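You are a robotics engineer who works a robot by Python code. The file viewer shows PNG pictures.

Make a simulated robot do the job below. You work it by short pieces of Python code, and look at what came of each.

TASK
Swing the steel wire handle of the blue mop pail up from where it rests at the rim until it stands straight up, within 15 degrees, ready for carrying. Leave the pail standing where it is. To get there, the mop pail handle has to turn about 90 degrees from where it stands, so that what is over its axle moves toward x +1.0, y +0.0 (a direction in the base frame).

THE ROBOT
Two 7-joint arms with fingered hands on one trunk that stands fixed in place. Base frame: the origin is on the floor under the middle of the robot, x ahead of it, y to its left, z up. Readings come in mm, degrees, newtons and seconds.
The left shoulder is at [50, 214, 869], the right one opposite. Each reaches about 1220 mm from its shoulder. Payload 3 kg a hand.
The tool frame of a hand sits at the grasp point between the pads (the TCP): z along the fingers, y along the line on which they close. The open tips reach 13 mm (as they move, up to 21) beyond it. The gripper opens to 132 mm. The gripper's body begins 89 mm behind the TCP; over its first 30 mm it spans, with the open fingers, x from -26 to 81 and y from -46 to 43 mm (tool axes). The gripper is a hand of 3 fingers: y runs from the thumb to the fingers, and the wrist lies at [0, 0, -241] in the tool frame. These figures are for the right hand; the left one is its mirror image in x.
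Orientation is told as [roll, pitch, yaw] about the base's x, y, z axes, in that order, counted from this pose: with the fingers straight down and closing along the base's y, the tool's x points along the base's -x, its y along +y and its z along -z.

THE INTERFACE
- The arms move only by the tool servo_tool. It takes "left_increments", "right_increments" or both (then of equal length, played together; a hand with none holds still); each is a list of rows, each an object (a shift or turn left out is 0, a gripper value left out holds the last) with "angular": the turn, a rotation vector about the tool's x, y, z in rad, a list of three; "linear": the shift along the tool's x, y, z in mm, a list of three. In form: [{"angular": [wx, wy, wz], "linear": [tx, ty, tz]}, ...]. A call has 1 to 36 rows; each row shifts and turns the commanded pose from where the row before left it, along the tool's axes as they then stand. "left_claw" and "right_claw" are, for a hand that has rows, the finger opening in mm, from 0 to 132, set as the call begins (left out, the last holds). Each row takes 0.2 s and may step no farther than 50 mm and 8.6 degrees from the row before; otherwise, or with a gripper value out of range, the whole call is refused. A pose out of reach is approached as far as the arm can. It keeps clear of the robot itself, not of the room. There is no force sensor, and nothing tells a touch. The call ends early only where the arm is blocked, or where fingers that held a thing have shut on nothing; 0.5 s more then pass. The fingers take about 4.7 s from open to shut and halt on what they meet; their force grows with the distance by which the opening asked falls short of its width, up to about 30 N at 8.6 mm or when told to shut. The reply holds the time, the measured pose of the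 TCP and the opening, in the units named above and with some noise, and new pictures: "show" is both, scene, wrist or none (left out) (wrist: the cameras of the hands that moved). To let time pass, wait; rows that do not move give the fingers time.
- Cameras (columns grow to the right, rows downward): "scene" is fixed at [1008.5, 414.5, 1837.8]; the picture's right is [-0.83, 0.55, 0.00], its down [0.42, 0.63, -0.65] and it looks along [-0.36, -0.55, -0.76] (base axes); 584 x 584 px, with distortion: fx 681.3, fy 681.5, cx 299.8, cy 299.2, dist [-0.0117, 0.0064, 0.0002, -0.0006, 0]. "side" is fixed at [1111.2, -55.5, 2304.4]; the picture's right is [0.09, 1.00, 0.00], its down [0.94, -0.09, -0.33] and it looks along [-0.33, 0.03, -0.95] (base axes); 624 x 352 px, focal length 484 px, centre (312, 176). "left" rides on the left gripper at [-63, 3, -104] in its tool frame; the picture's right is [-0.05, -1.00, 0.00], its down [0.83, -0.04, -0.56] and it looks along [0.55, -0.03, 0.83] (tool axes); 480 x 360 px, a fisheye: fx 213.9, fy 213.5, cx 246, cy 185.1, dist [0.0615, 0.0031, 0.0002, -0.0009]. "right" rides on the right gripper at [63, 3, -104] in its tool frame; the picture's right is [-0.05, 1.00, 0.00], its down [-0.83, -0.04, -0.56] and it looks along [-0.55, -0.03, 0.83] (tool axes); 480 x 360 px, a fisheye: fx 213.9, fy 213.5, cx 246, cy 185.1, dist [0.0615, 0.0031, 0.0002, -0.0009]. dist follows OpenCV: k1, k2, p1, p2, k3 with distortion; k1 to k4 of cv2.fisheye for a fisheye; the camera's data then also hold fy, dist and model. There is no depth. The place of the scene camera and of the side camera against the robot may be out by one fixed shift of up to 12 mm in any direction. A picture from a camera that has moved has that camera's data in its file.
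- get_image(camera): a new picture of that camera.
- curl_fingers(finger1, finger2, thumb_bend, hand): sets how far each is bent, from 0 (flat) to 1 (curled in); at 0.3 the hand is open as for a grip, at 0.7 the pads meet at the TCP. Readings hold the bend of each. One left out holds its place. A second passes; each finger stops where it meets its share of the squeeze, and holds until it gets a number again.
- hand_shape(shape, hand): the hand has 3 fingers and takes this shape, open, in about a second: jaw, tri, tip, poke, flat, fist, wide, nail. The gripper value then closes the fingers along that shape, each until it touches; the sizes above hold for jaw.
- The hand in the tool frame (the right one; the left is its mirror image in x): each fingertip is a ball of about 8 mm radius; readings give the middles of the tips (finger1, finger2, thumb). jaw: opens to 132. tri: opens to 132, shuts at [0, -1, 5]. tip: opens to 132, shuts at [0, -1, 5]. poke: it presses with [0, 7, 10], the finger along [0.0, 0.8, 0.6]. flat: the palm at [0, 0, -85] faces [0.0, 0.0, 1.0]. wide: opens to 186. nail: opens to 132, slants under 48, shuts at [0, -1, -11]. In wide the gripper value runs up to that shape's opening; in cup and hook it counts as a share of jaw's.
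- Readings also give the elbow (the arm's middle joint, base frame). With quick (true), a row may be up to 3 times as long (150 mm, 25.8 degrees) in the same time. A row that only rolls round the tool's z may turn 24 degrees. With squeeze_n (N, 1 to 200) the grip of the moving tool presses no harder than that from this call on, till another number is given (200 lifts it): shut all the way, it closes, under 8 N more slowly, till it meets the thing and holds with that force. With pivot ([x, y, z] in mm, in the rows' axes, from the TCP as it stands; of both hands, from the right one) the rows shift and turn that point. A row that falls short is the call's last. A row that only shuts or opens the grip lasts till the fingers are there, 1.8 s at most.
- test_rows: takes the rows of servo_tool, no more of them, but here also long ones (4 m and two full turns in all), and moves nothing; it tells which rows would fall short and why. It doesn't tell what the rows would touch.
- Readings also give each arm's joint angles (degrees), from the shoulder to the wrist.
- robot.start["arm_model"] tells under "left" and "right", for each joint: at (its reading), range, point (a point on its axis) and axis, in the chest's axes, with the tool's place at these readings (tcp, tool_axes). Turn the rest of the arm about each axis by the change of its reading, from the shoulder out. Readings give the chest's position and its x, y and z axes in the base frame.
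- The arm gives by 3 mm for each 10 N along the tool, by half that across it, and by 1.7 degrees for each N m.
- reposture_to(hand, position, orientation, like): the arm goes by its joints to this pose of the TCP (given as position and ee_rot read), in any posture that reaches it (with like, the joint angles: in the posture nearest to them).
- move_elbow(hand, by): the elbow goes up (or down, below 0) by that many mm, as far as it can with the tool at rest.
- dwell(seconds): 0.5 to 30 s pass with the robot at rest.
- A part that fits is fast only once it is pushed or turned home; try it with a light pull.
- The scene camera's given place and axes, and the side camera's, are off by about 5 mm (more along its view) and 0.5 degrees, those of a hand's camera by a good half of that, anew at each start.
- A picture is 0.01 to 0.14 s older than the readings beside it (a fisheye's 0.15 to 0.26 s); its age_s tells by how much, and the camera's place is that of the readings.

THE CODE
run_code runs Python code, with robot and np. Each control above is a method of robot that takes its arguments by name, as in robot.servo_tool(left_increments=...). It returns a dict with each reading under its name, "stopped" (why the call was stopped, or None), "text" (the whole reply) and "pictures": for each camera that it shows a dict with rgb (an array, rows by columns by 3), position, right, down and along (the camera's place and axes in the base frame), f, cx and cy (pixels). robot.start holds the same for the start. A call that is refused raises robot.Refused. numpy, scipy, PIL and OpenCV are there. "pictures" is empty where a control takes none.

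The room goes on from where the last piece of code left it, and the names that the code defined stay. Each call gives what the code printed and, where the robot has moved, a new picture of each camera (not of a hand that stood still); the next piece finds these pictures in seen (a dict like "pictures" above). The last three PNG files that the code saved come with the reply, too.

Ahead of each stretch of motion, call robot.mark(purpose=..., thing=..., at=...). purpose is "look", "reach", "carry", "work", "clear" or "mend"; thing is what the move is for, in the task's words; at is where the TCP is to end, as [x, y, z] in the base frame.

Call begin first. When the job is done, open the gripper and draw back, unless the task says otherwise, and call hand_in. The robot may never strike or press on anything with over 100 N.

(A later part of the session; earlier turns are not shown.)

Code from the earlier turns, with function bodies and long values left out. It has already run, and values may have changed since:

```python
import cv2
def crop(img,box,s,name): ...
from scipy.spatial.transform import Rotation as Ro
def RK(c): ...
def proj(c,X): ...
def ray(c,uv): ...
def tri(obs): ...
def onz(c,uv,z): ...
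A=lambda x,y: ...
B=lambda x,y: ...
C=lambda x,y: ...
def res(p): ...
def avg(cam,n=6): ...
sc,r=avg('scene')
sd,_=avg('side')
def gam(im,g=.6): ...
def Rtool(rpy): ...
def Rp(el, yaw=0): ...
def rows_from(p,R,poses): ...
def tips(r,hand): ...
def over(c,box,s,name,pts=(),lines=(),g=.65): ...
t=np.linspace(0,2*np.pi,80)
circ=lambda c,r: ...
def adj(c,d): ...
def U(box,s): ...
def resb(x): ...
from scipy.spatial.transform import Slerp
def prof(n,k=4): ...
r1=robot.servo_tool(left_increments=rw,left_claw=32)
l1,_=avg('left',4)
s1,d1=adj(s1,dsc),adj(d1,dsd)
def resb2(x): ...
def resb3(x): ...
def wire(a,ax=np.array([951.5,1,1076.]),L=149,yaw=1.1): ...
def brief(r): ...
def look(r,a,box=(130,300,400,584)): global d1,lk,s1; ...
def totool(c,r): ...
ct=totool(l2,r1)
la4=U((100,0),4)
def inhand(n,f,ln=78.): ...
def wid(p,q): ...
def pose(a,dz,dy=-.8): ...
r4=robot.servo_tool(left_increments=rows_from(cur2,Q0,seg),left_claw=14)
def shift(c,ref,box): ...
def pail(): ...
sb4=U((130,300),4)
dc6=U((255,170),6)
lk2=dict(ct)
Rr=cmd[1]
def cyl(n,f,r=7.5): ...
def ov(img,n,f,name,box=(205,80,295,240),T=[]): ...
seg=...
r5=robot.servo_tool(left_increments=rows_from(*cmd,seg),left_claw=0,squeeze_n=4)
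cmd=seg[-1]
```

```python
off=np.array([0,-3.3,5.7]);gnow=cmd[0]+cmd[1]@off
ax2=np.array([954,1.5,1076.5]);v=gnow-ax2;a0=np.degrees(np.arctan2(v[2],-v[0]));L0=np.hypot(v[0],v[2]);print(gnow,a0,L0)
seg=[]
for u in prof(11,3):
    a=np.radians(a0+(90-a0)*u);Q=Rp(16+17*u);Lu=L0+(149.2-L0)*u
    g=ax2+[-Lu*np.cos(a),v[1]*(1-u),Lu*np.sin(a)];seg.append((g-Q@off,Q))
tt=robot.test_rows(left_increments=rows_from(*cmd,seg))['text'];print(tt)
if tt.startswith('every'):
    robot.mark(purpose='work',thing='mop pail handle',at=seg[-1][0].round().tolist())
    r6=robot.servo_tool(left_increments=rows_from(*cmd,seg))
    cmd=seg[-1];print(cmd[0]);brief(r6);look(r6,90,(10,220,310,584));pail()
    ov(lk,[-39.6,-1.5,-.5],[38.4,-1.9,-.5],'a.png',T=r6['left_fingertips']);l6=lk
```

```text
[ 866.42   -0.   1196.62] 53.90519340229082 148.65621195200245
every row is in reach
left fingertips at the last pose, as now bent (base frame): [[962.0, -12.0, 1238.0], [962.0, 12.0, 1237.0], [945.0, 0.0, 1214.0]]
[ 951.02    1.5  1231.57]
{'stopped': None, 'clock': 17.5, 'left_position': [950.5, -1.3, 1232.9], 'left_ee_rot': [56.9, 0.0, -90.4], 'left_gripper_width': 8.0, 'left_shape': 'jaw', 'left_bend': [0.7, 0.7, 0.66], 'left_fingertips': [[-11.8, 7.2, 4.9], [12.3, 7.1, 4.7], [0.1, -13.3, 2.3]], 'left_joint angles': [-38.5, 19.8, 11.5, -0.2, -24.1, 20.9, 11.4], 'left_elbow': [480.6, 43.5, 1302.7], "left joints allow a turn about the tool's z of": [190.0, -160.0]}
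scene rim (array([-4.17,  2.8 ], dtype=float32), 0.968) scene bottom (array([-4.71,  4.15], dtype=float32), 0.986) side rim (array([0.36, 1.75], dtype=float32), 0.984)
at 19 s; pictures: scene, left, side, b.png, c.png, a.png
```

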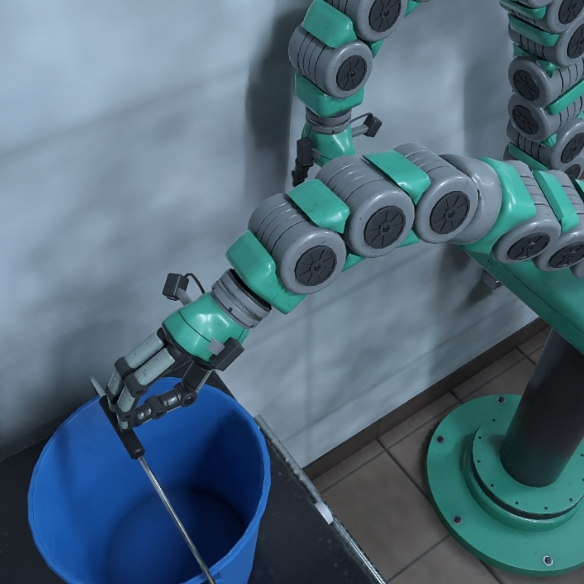

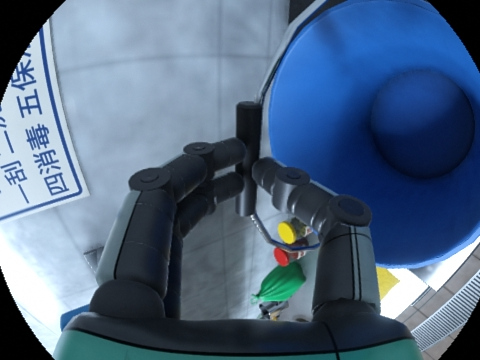

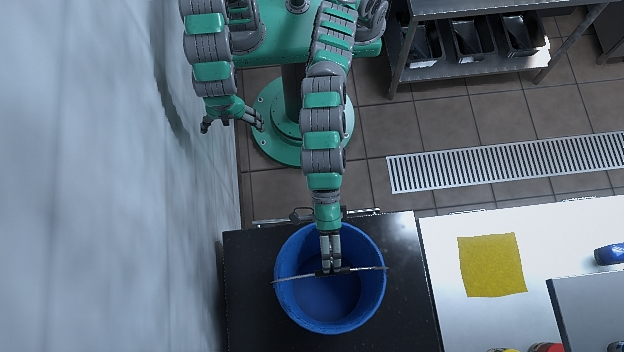

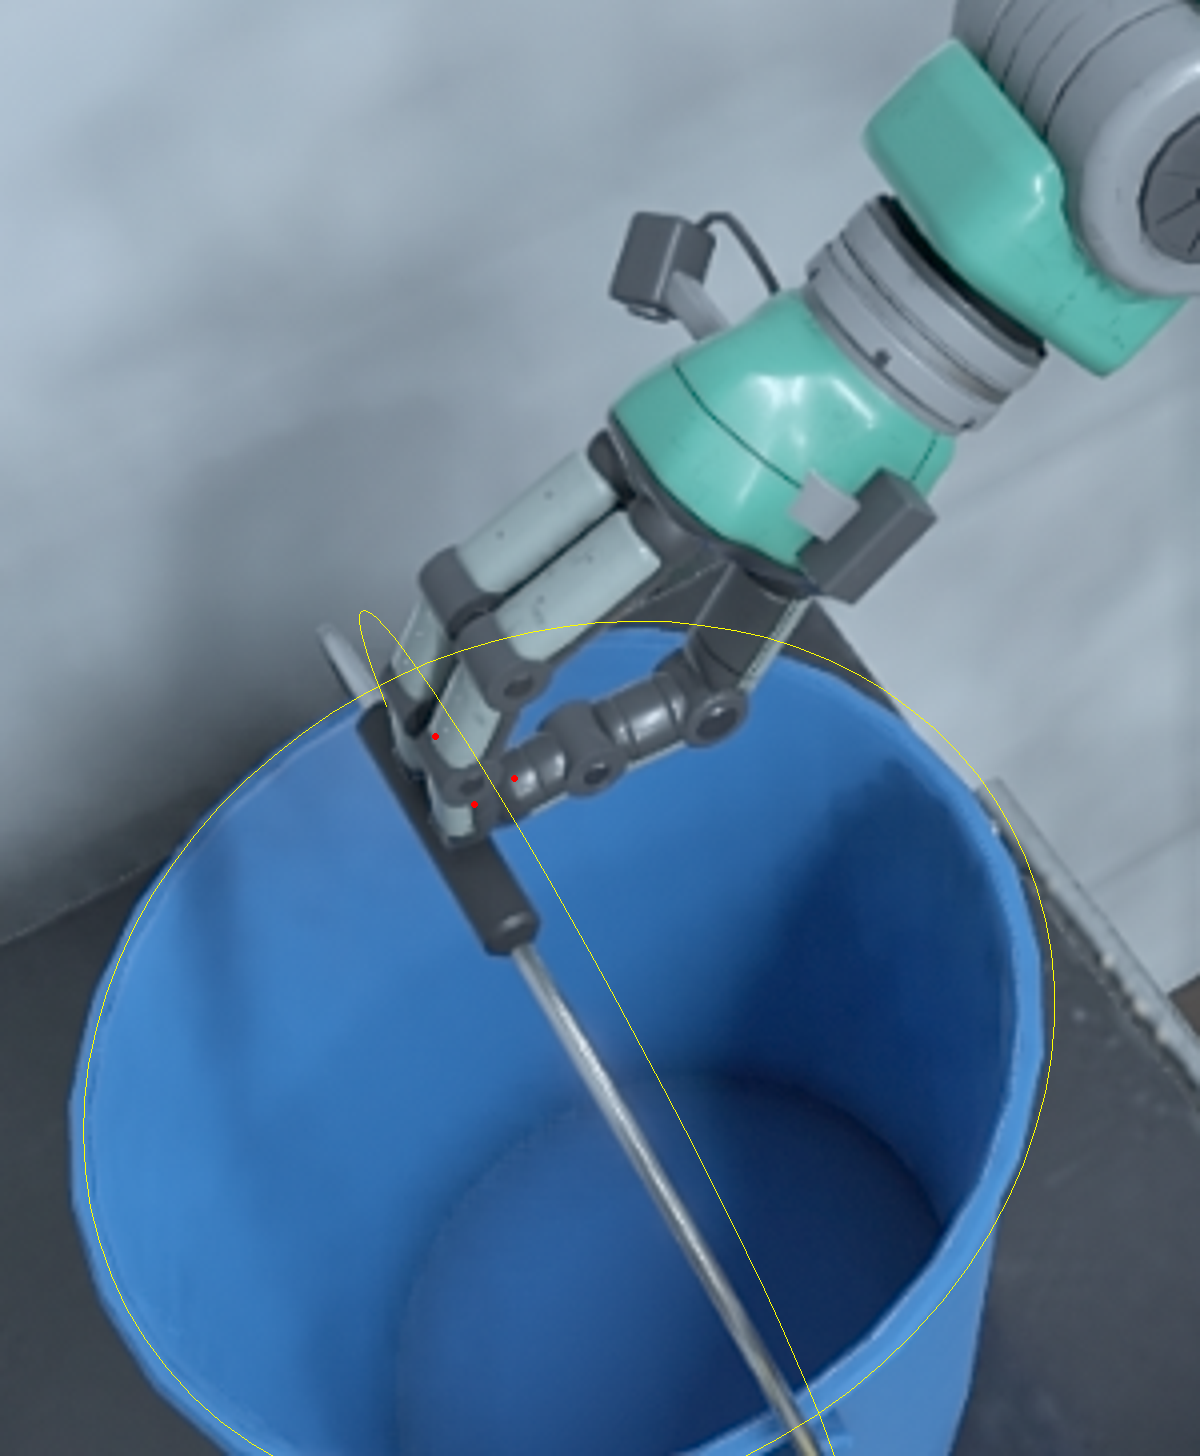

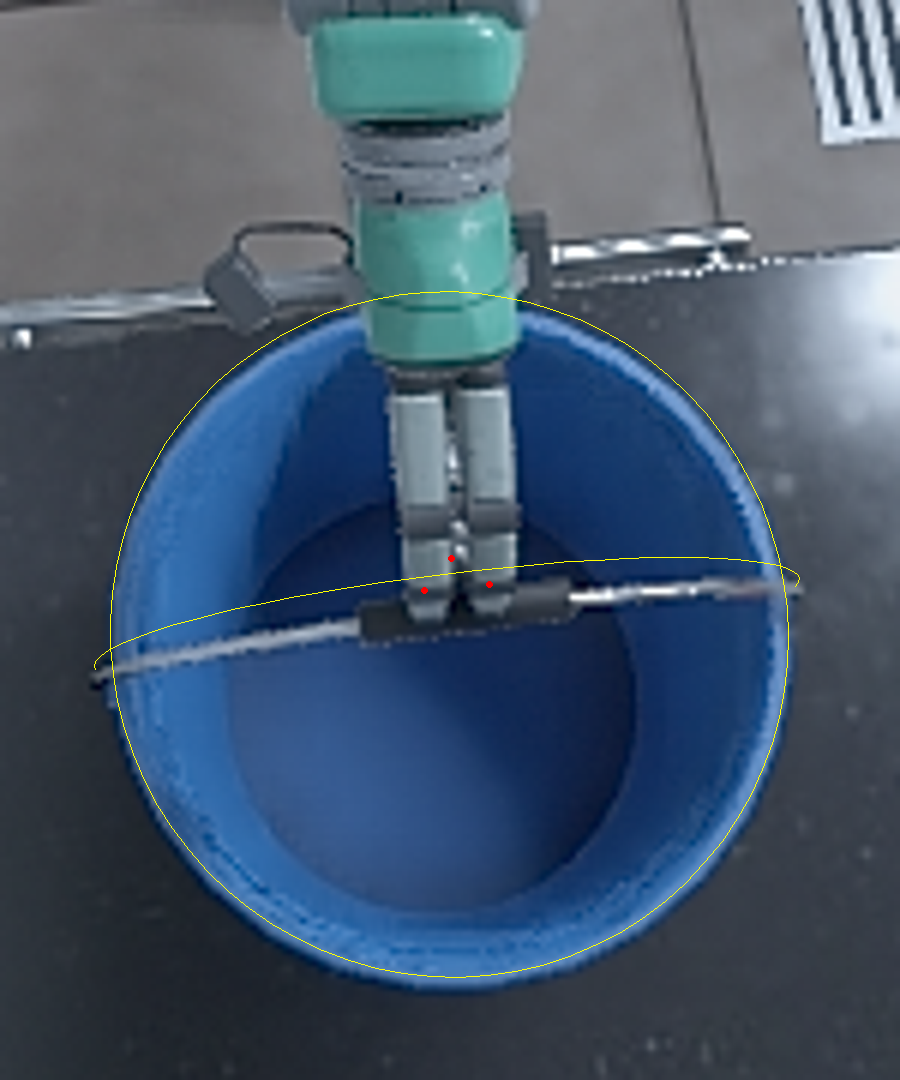

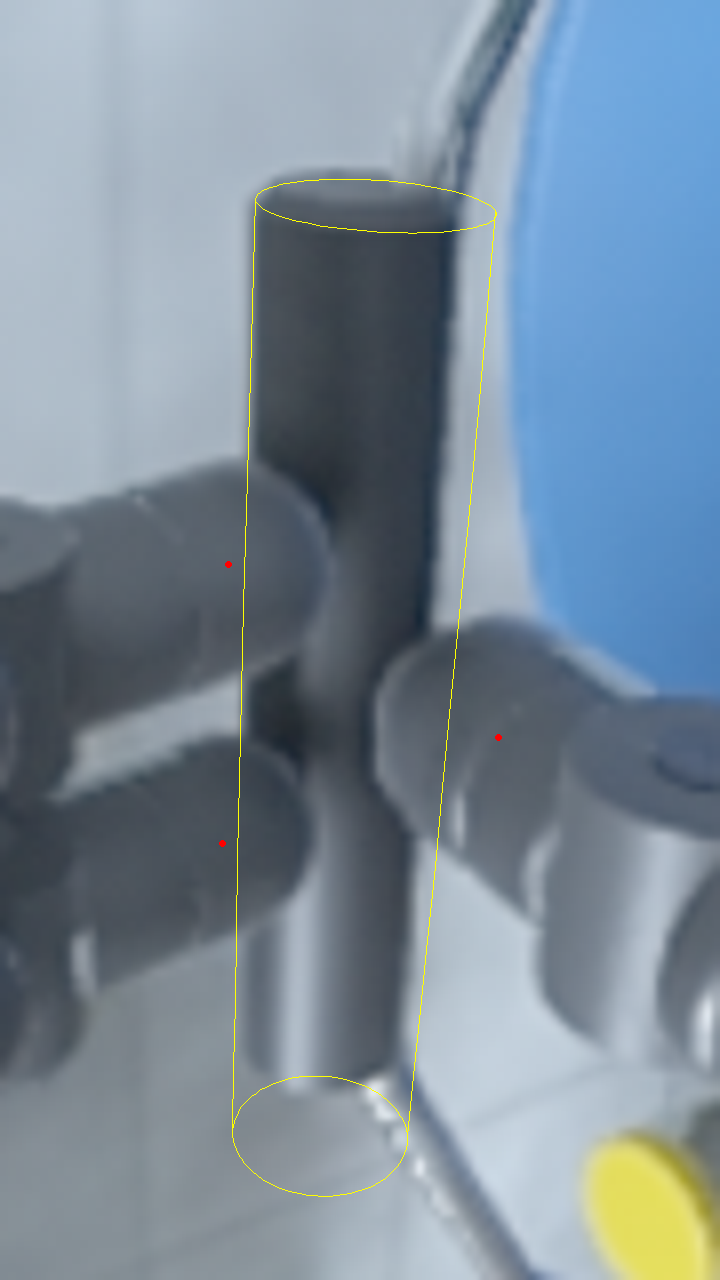

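```python
p,Q=cmd;end=np.array([800,15,1280.]);c1=p-Q[:,2]*55
sl=Slerp([0,1],Ro.from_matrix([Q,Rp(30)]))
seg=[((1-u)**2*p+2*u*(1-u)*c1+u*u*end,sl(u).as_matrix()) for u in prof(12,4)]
tt=robot.test_rows(left_increments=rows_from(*cmd,seg))['text'];print(tt)
if tt.startswith('every'):
    robot.mark(purpose='clear',thing='mop pail handle',at=end.tolist())
    r7=robot.servo_tool(left_increments=rows_from(*cmd,seg),left_claw=80)
    cmd=seg[-1];brief(r7);look(r7,90,(10,220,310,584));pail()
```

```text
every row is in reach
left fingertips at the last pose, as now bent (base frame): [[809.0, 2.0, 1285.0], [808.0, 26.0, 1284.0], [795.0, 14.0, 1268.0]]
{'stopped': None, 'clock': 24.1, 'left_position': [801.2, 13.1, 1280.2], 'left_ee_rot': [60.0, 0.1, -89.8], 'left_gripper_width': 79.2, 'left_shape': 'jaw', 'left_bend': [0.46, 0.46, 0.46], 'left_fingertips': [[-12.2, 47.9, 4.9], [12.2, 48.1, 4.8], [0.1, -49.1, 4.2]], 'left_joint angles': [-38.9, 6.7, 10.5, 16.5, -59.5, 14.6, 47.5], 'left_elbow': [330.4, 127.9, 1430.7], "left joints allow a turn about the tool's z of": [220.0, -130.0]}
scene rim (array([-4.18,  2.59], dtype=float32), 0.977) scene bottom (array([-4.27,  3.4 ], dtype=float32), 0.914) side rim (array([0.21, 1.81], dtype=float32), 0.991)
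at 24 s; pictures: scene, left, side, a.png, b.png, c.png
```

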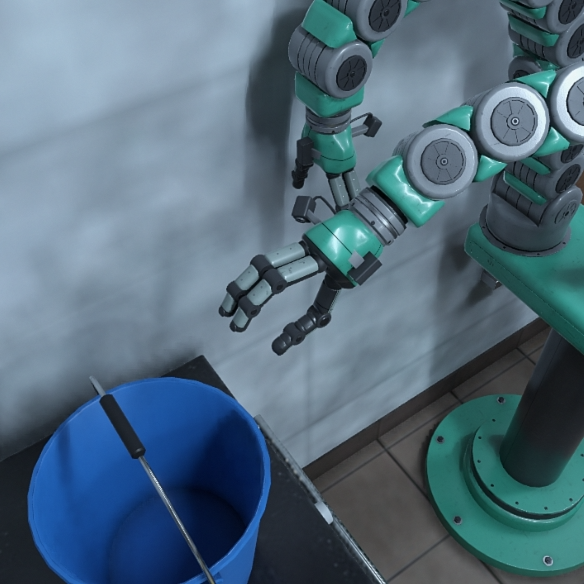

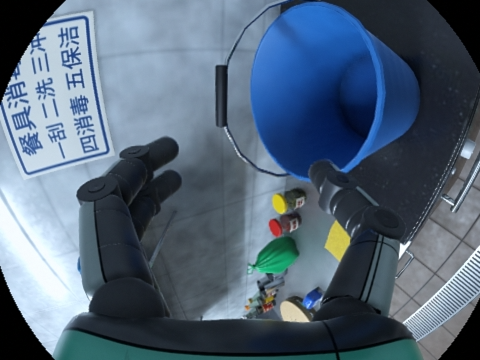

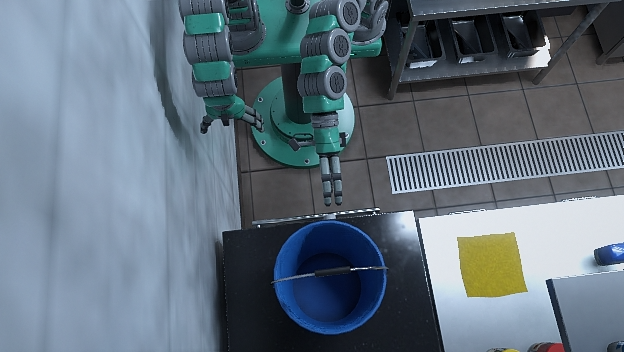

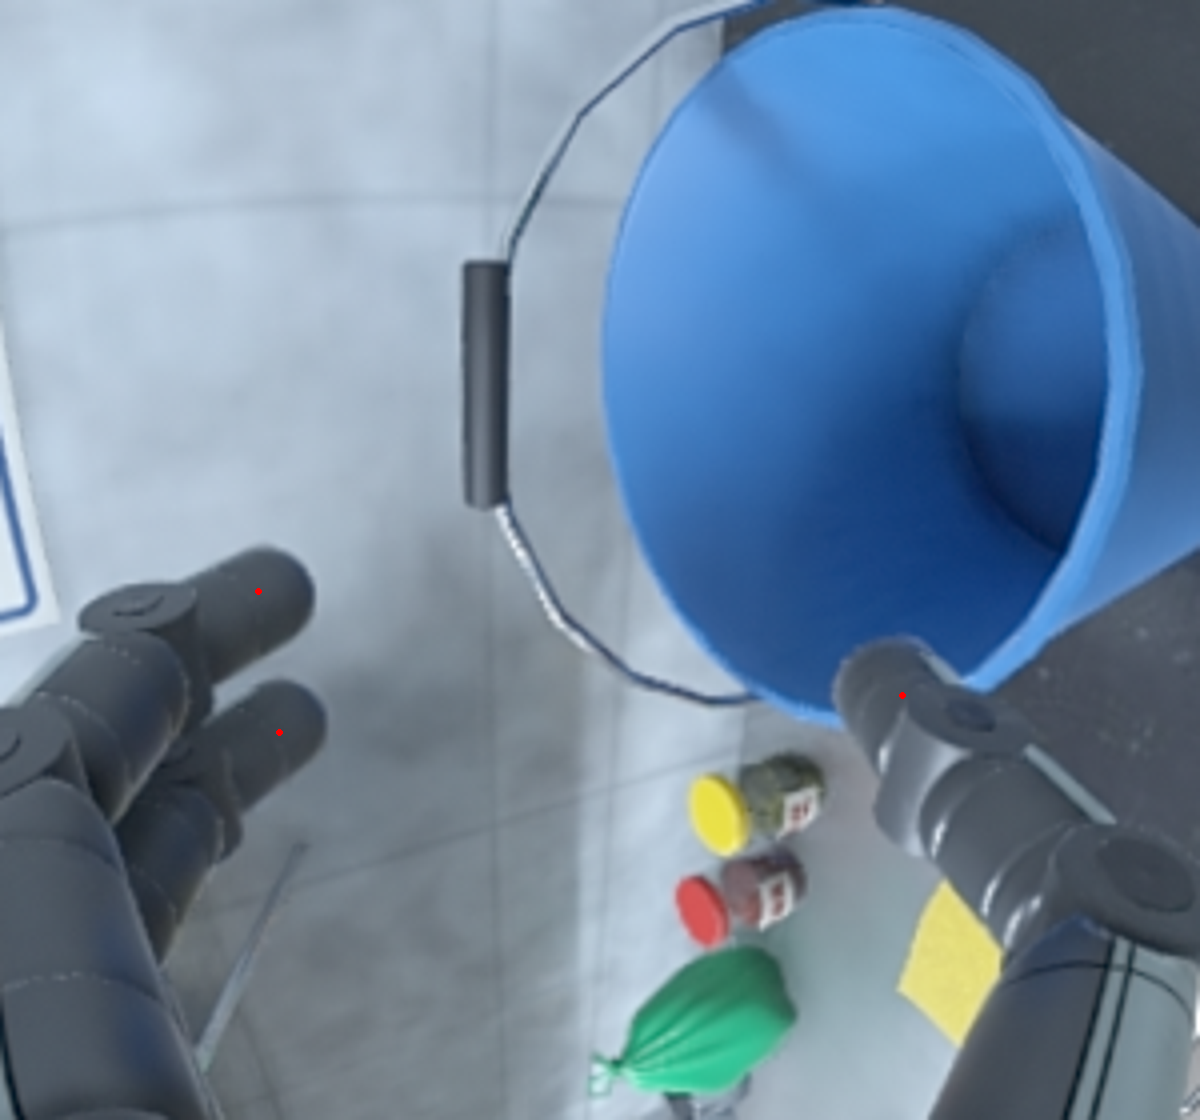

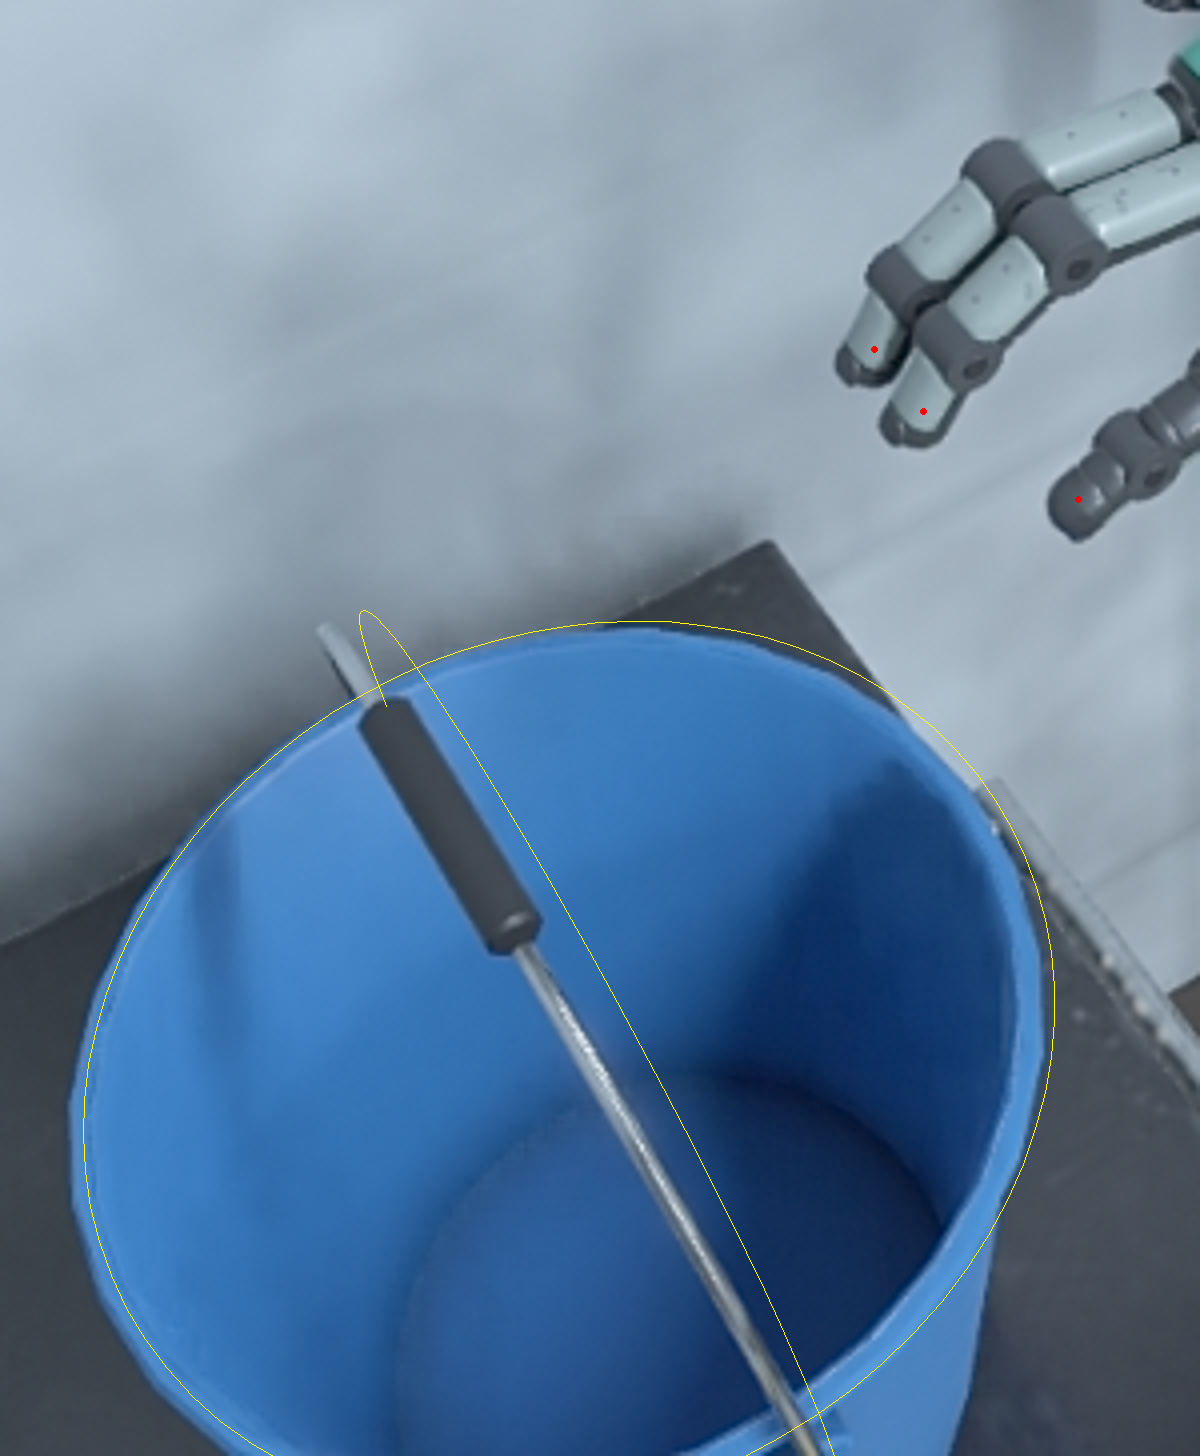

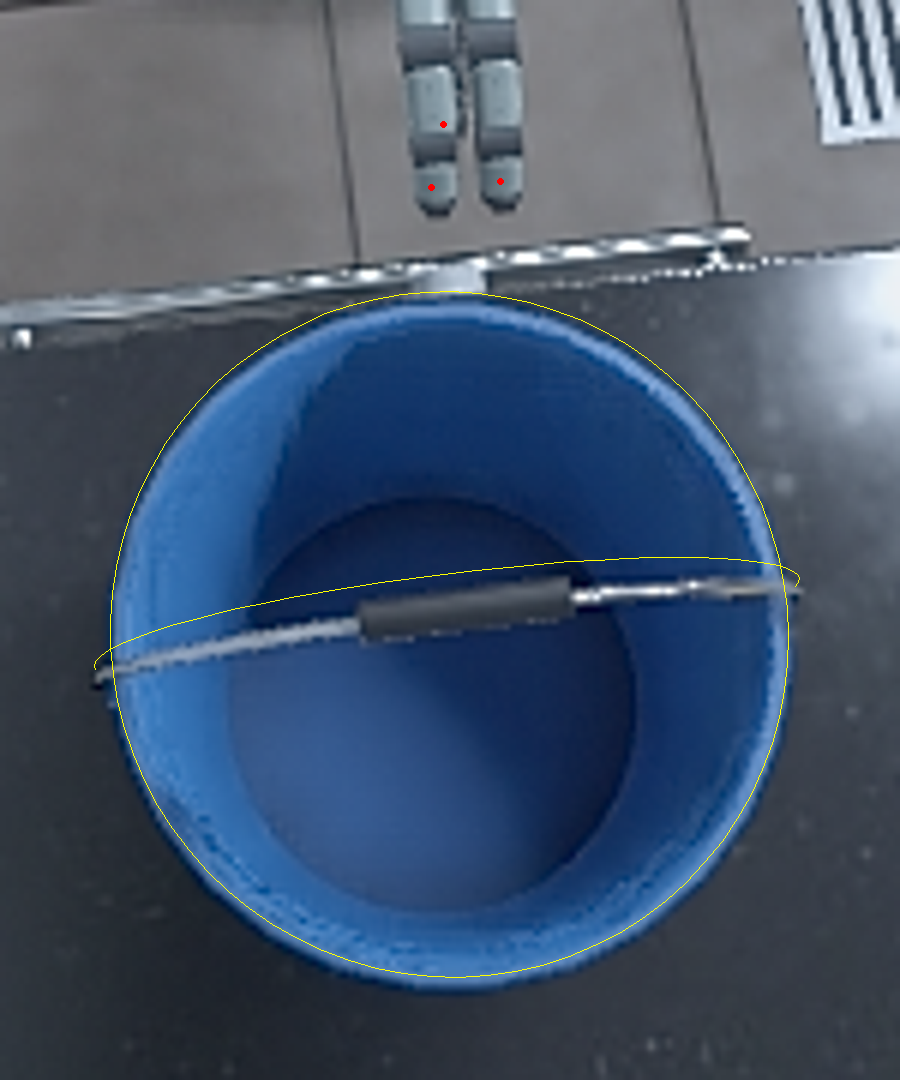

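```python
sb7=U((10,220),4)
ga=tri([(s1,sb7(386,716)),(d1,dc6(360,624)),(lk,la4(486,262))]);gb=tri([(s1,sb7(514,934)),(d1,dc6(571,598)),(lk,la4(486,504))])
hm=(onz(d1,dc6(96,679),1075.5)+onz(d1,dc6(797,595),1075.5))/2
g=(ga[0]+gb[0])/2;print(ga,gb,hm,'tilt',np.degrees(np.arctan2(g[0]-hm[0],g[2]-hm[2])),'pail shift',hm[:2]-[951,1.5])
```

```text
(array([ 966. ,  -37. , 1222.2]), [0.6, 0.7, 0.4]) (array([ 964.3,   41.5, 1222.6]), [0.1, 0.2, 0.3]) [ 954.8     1.55 1075.5 ] tilt 4.030176869351311 pail shift [3.8  0.05]
at 24 s; pictures: none, as the robot has not moved
```

Request:
hand_in()

```text
Handed in.
```

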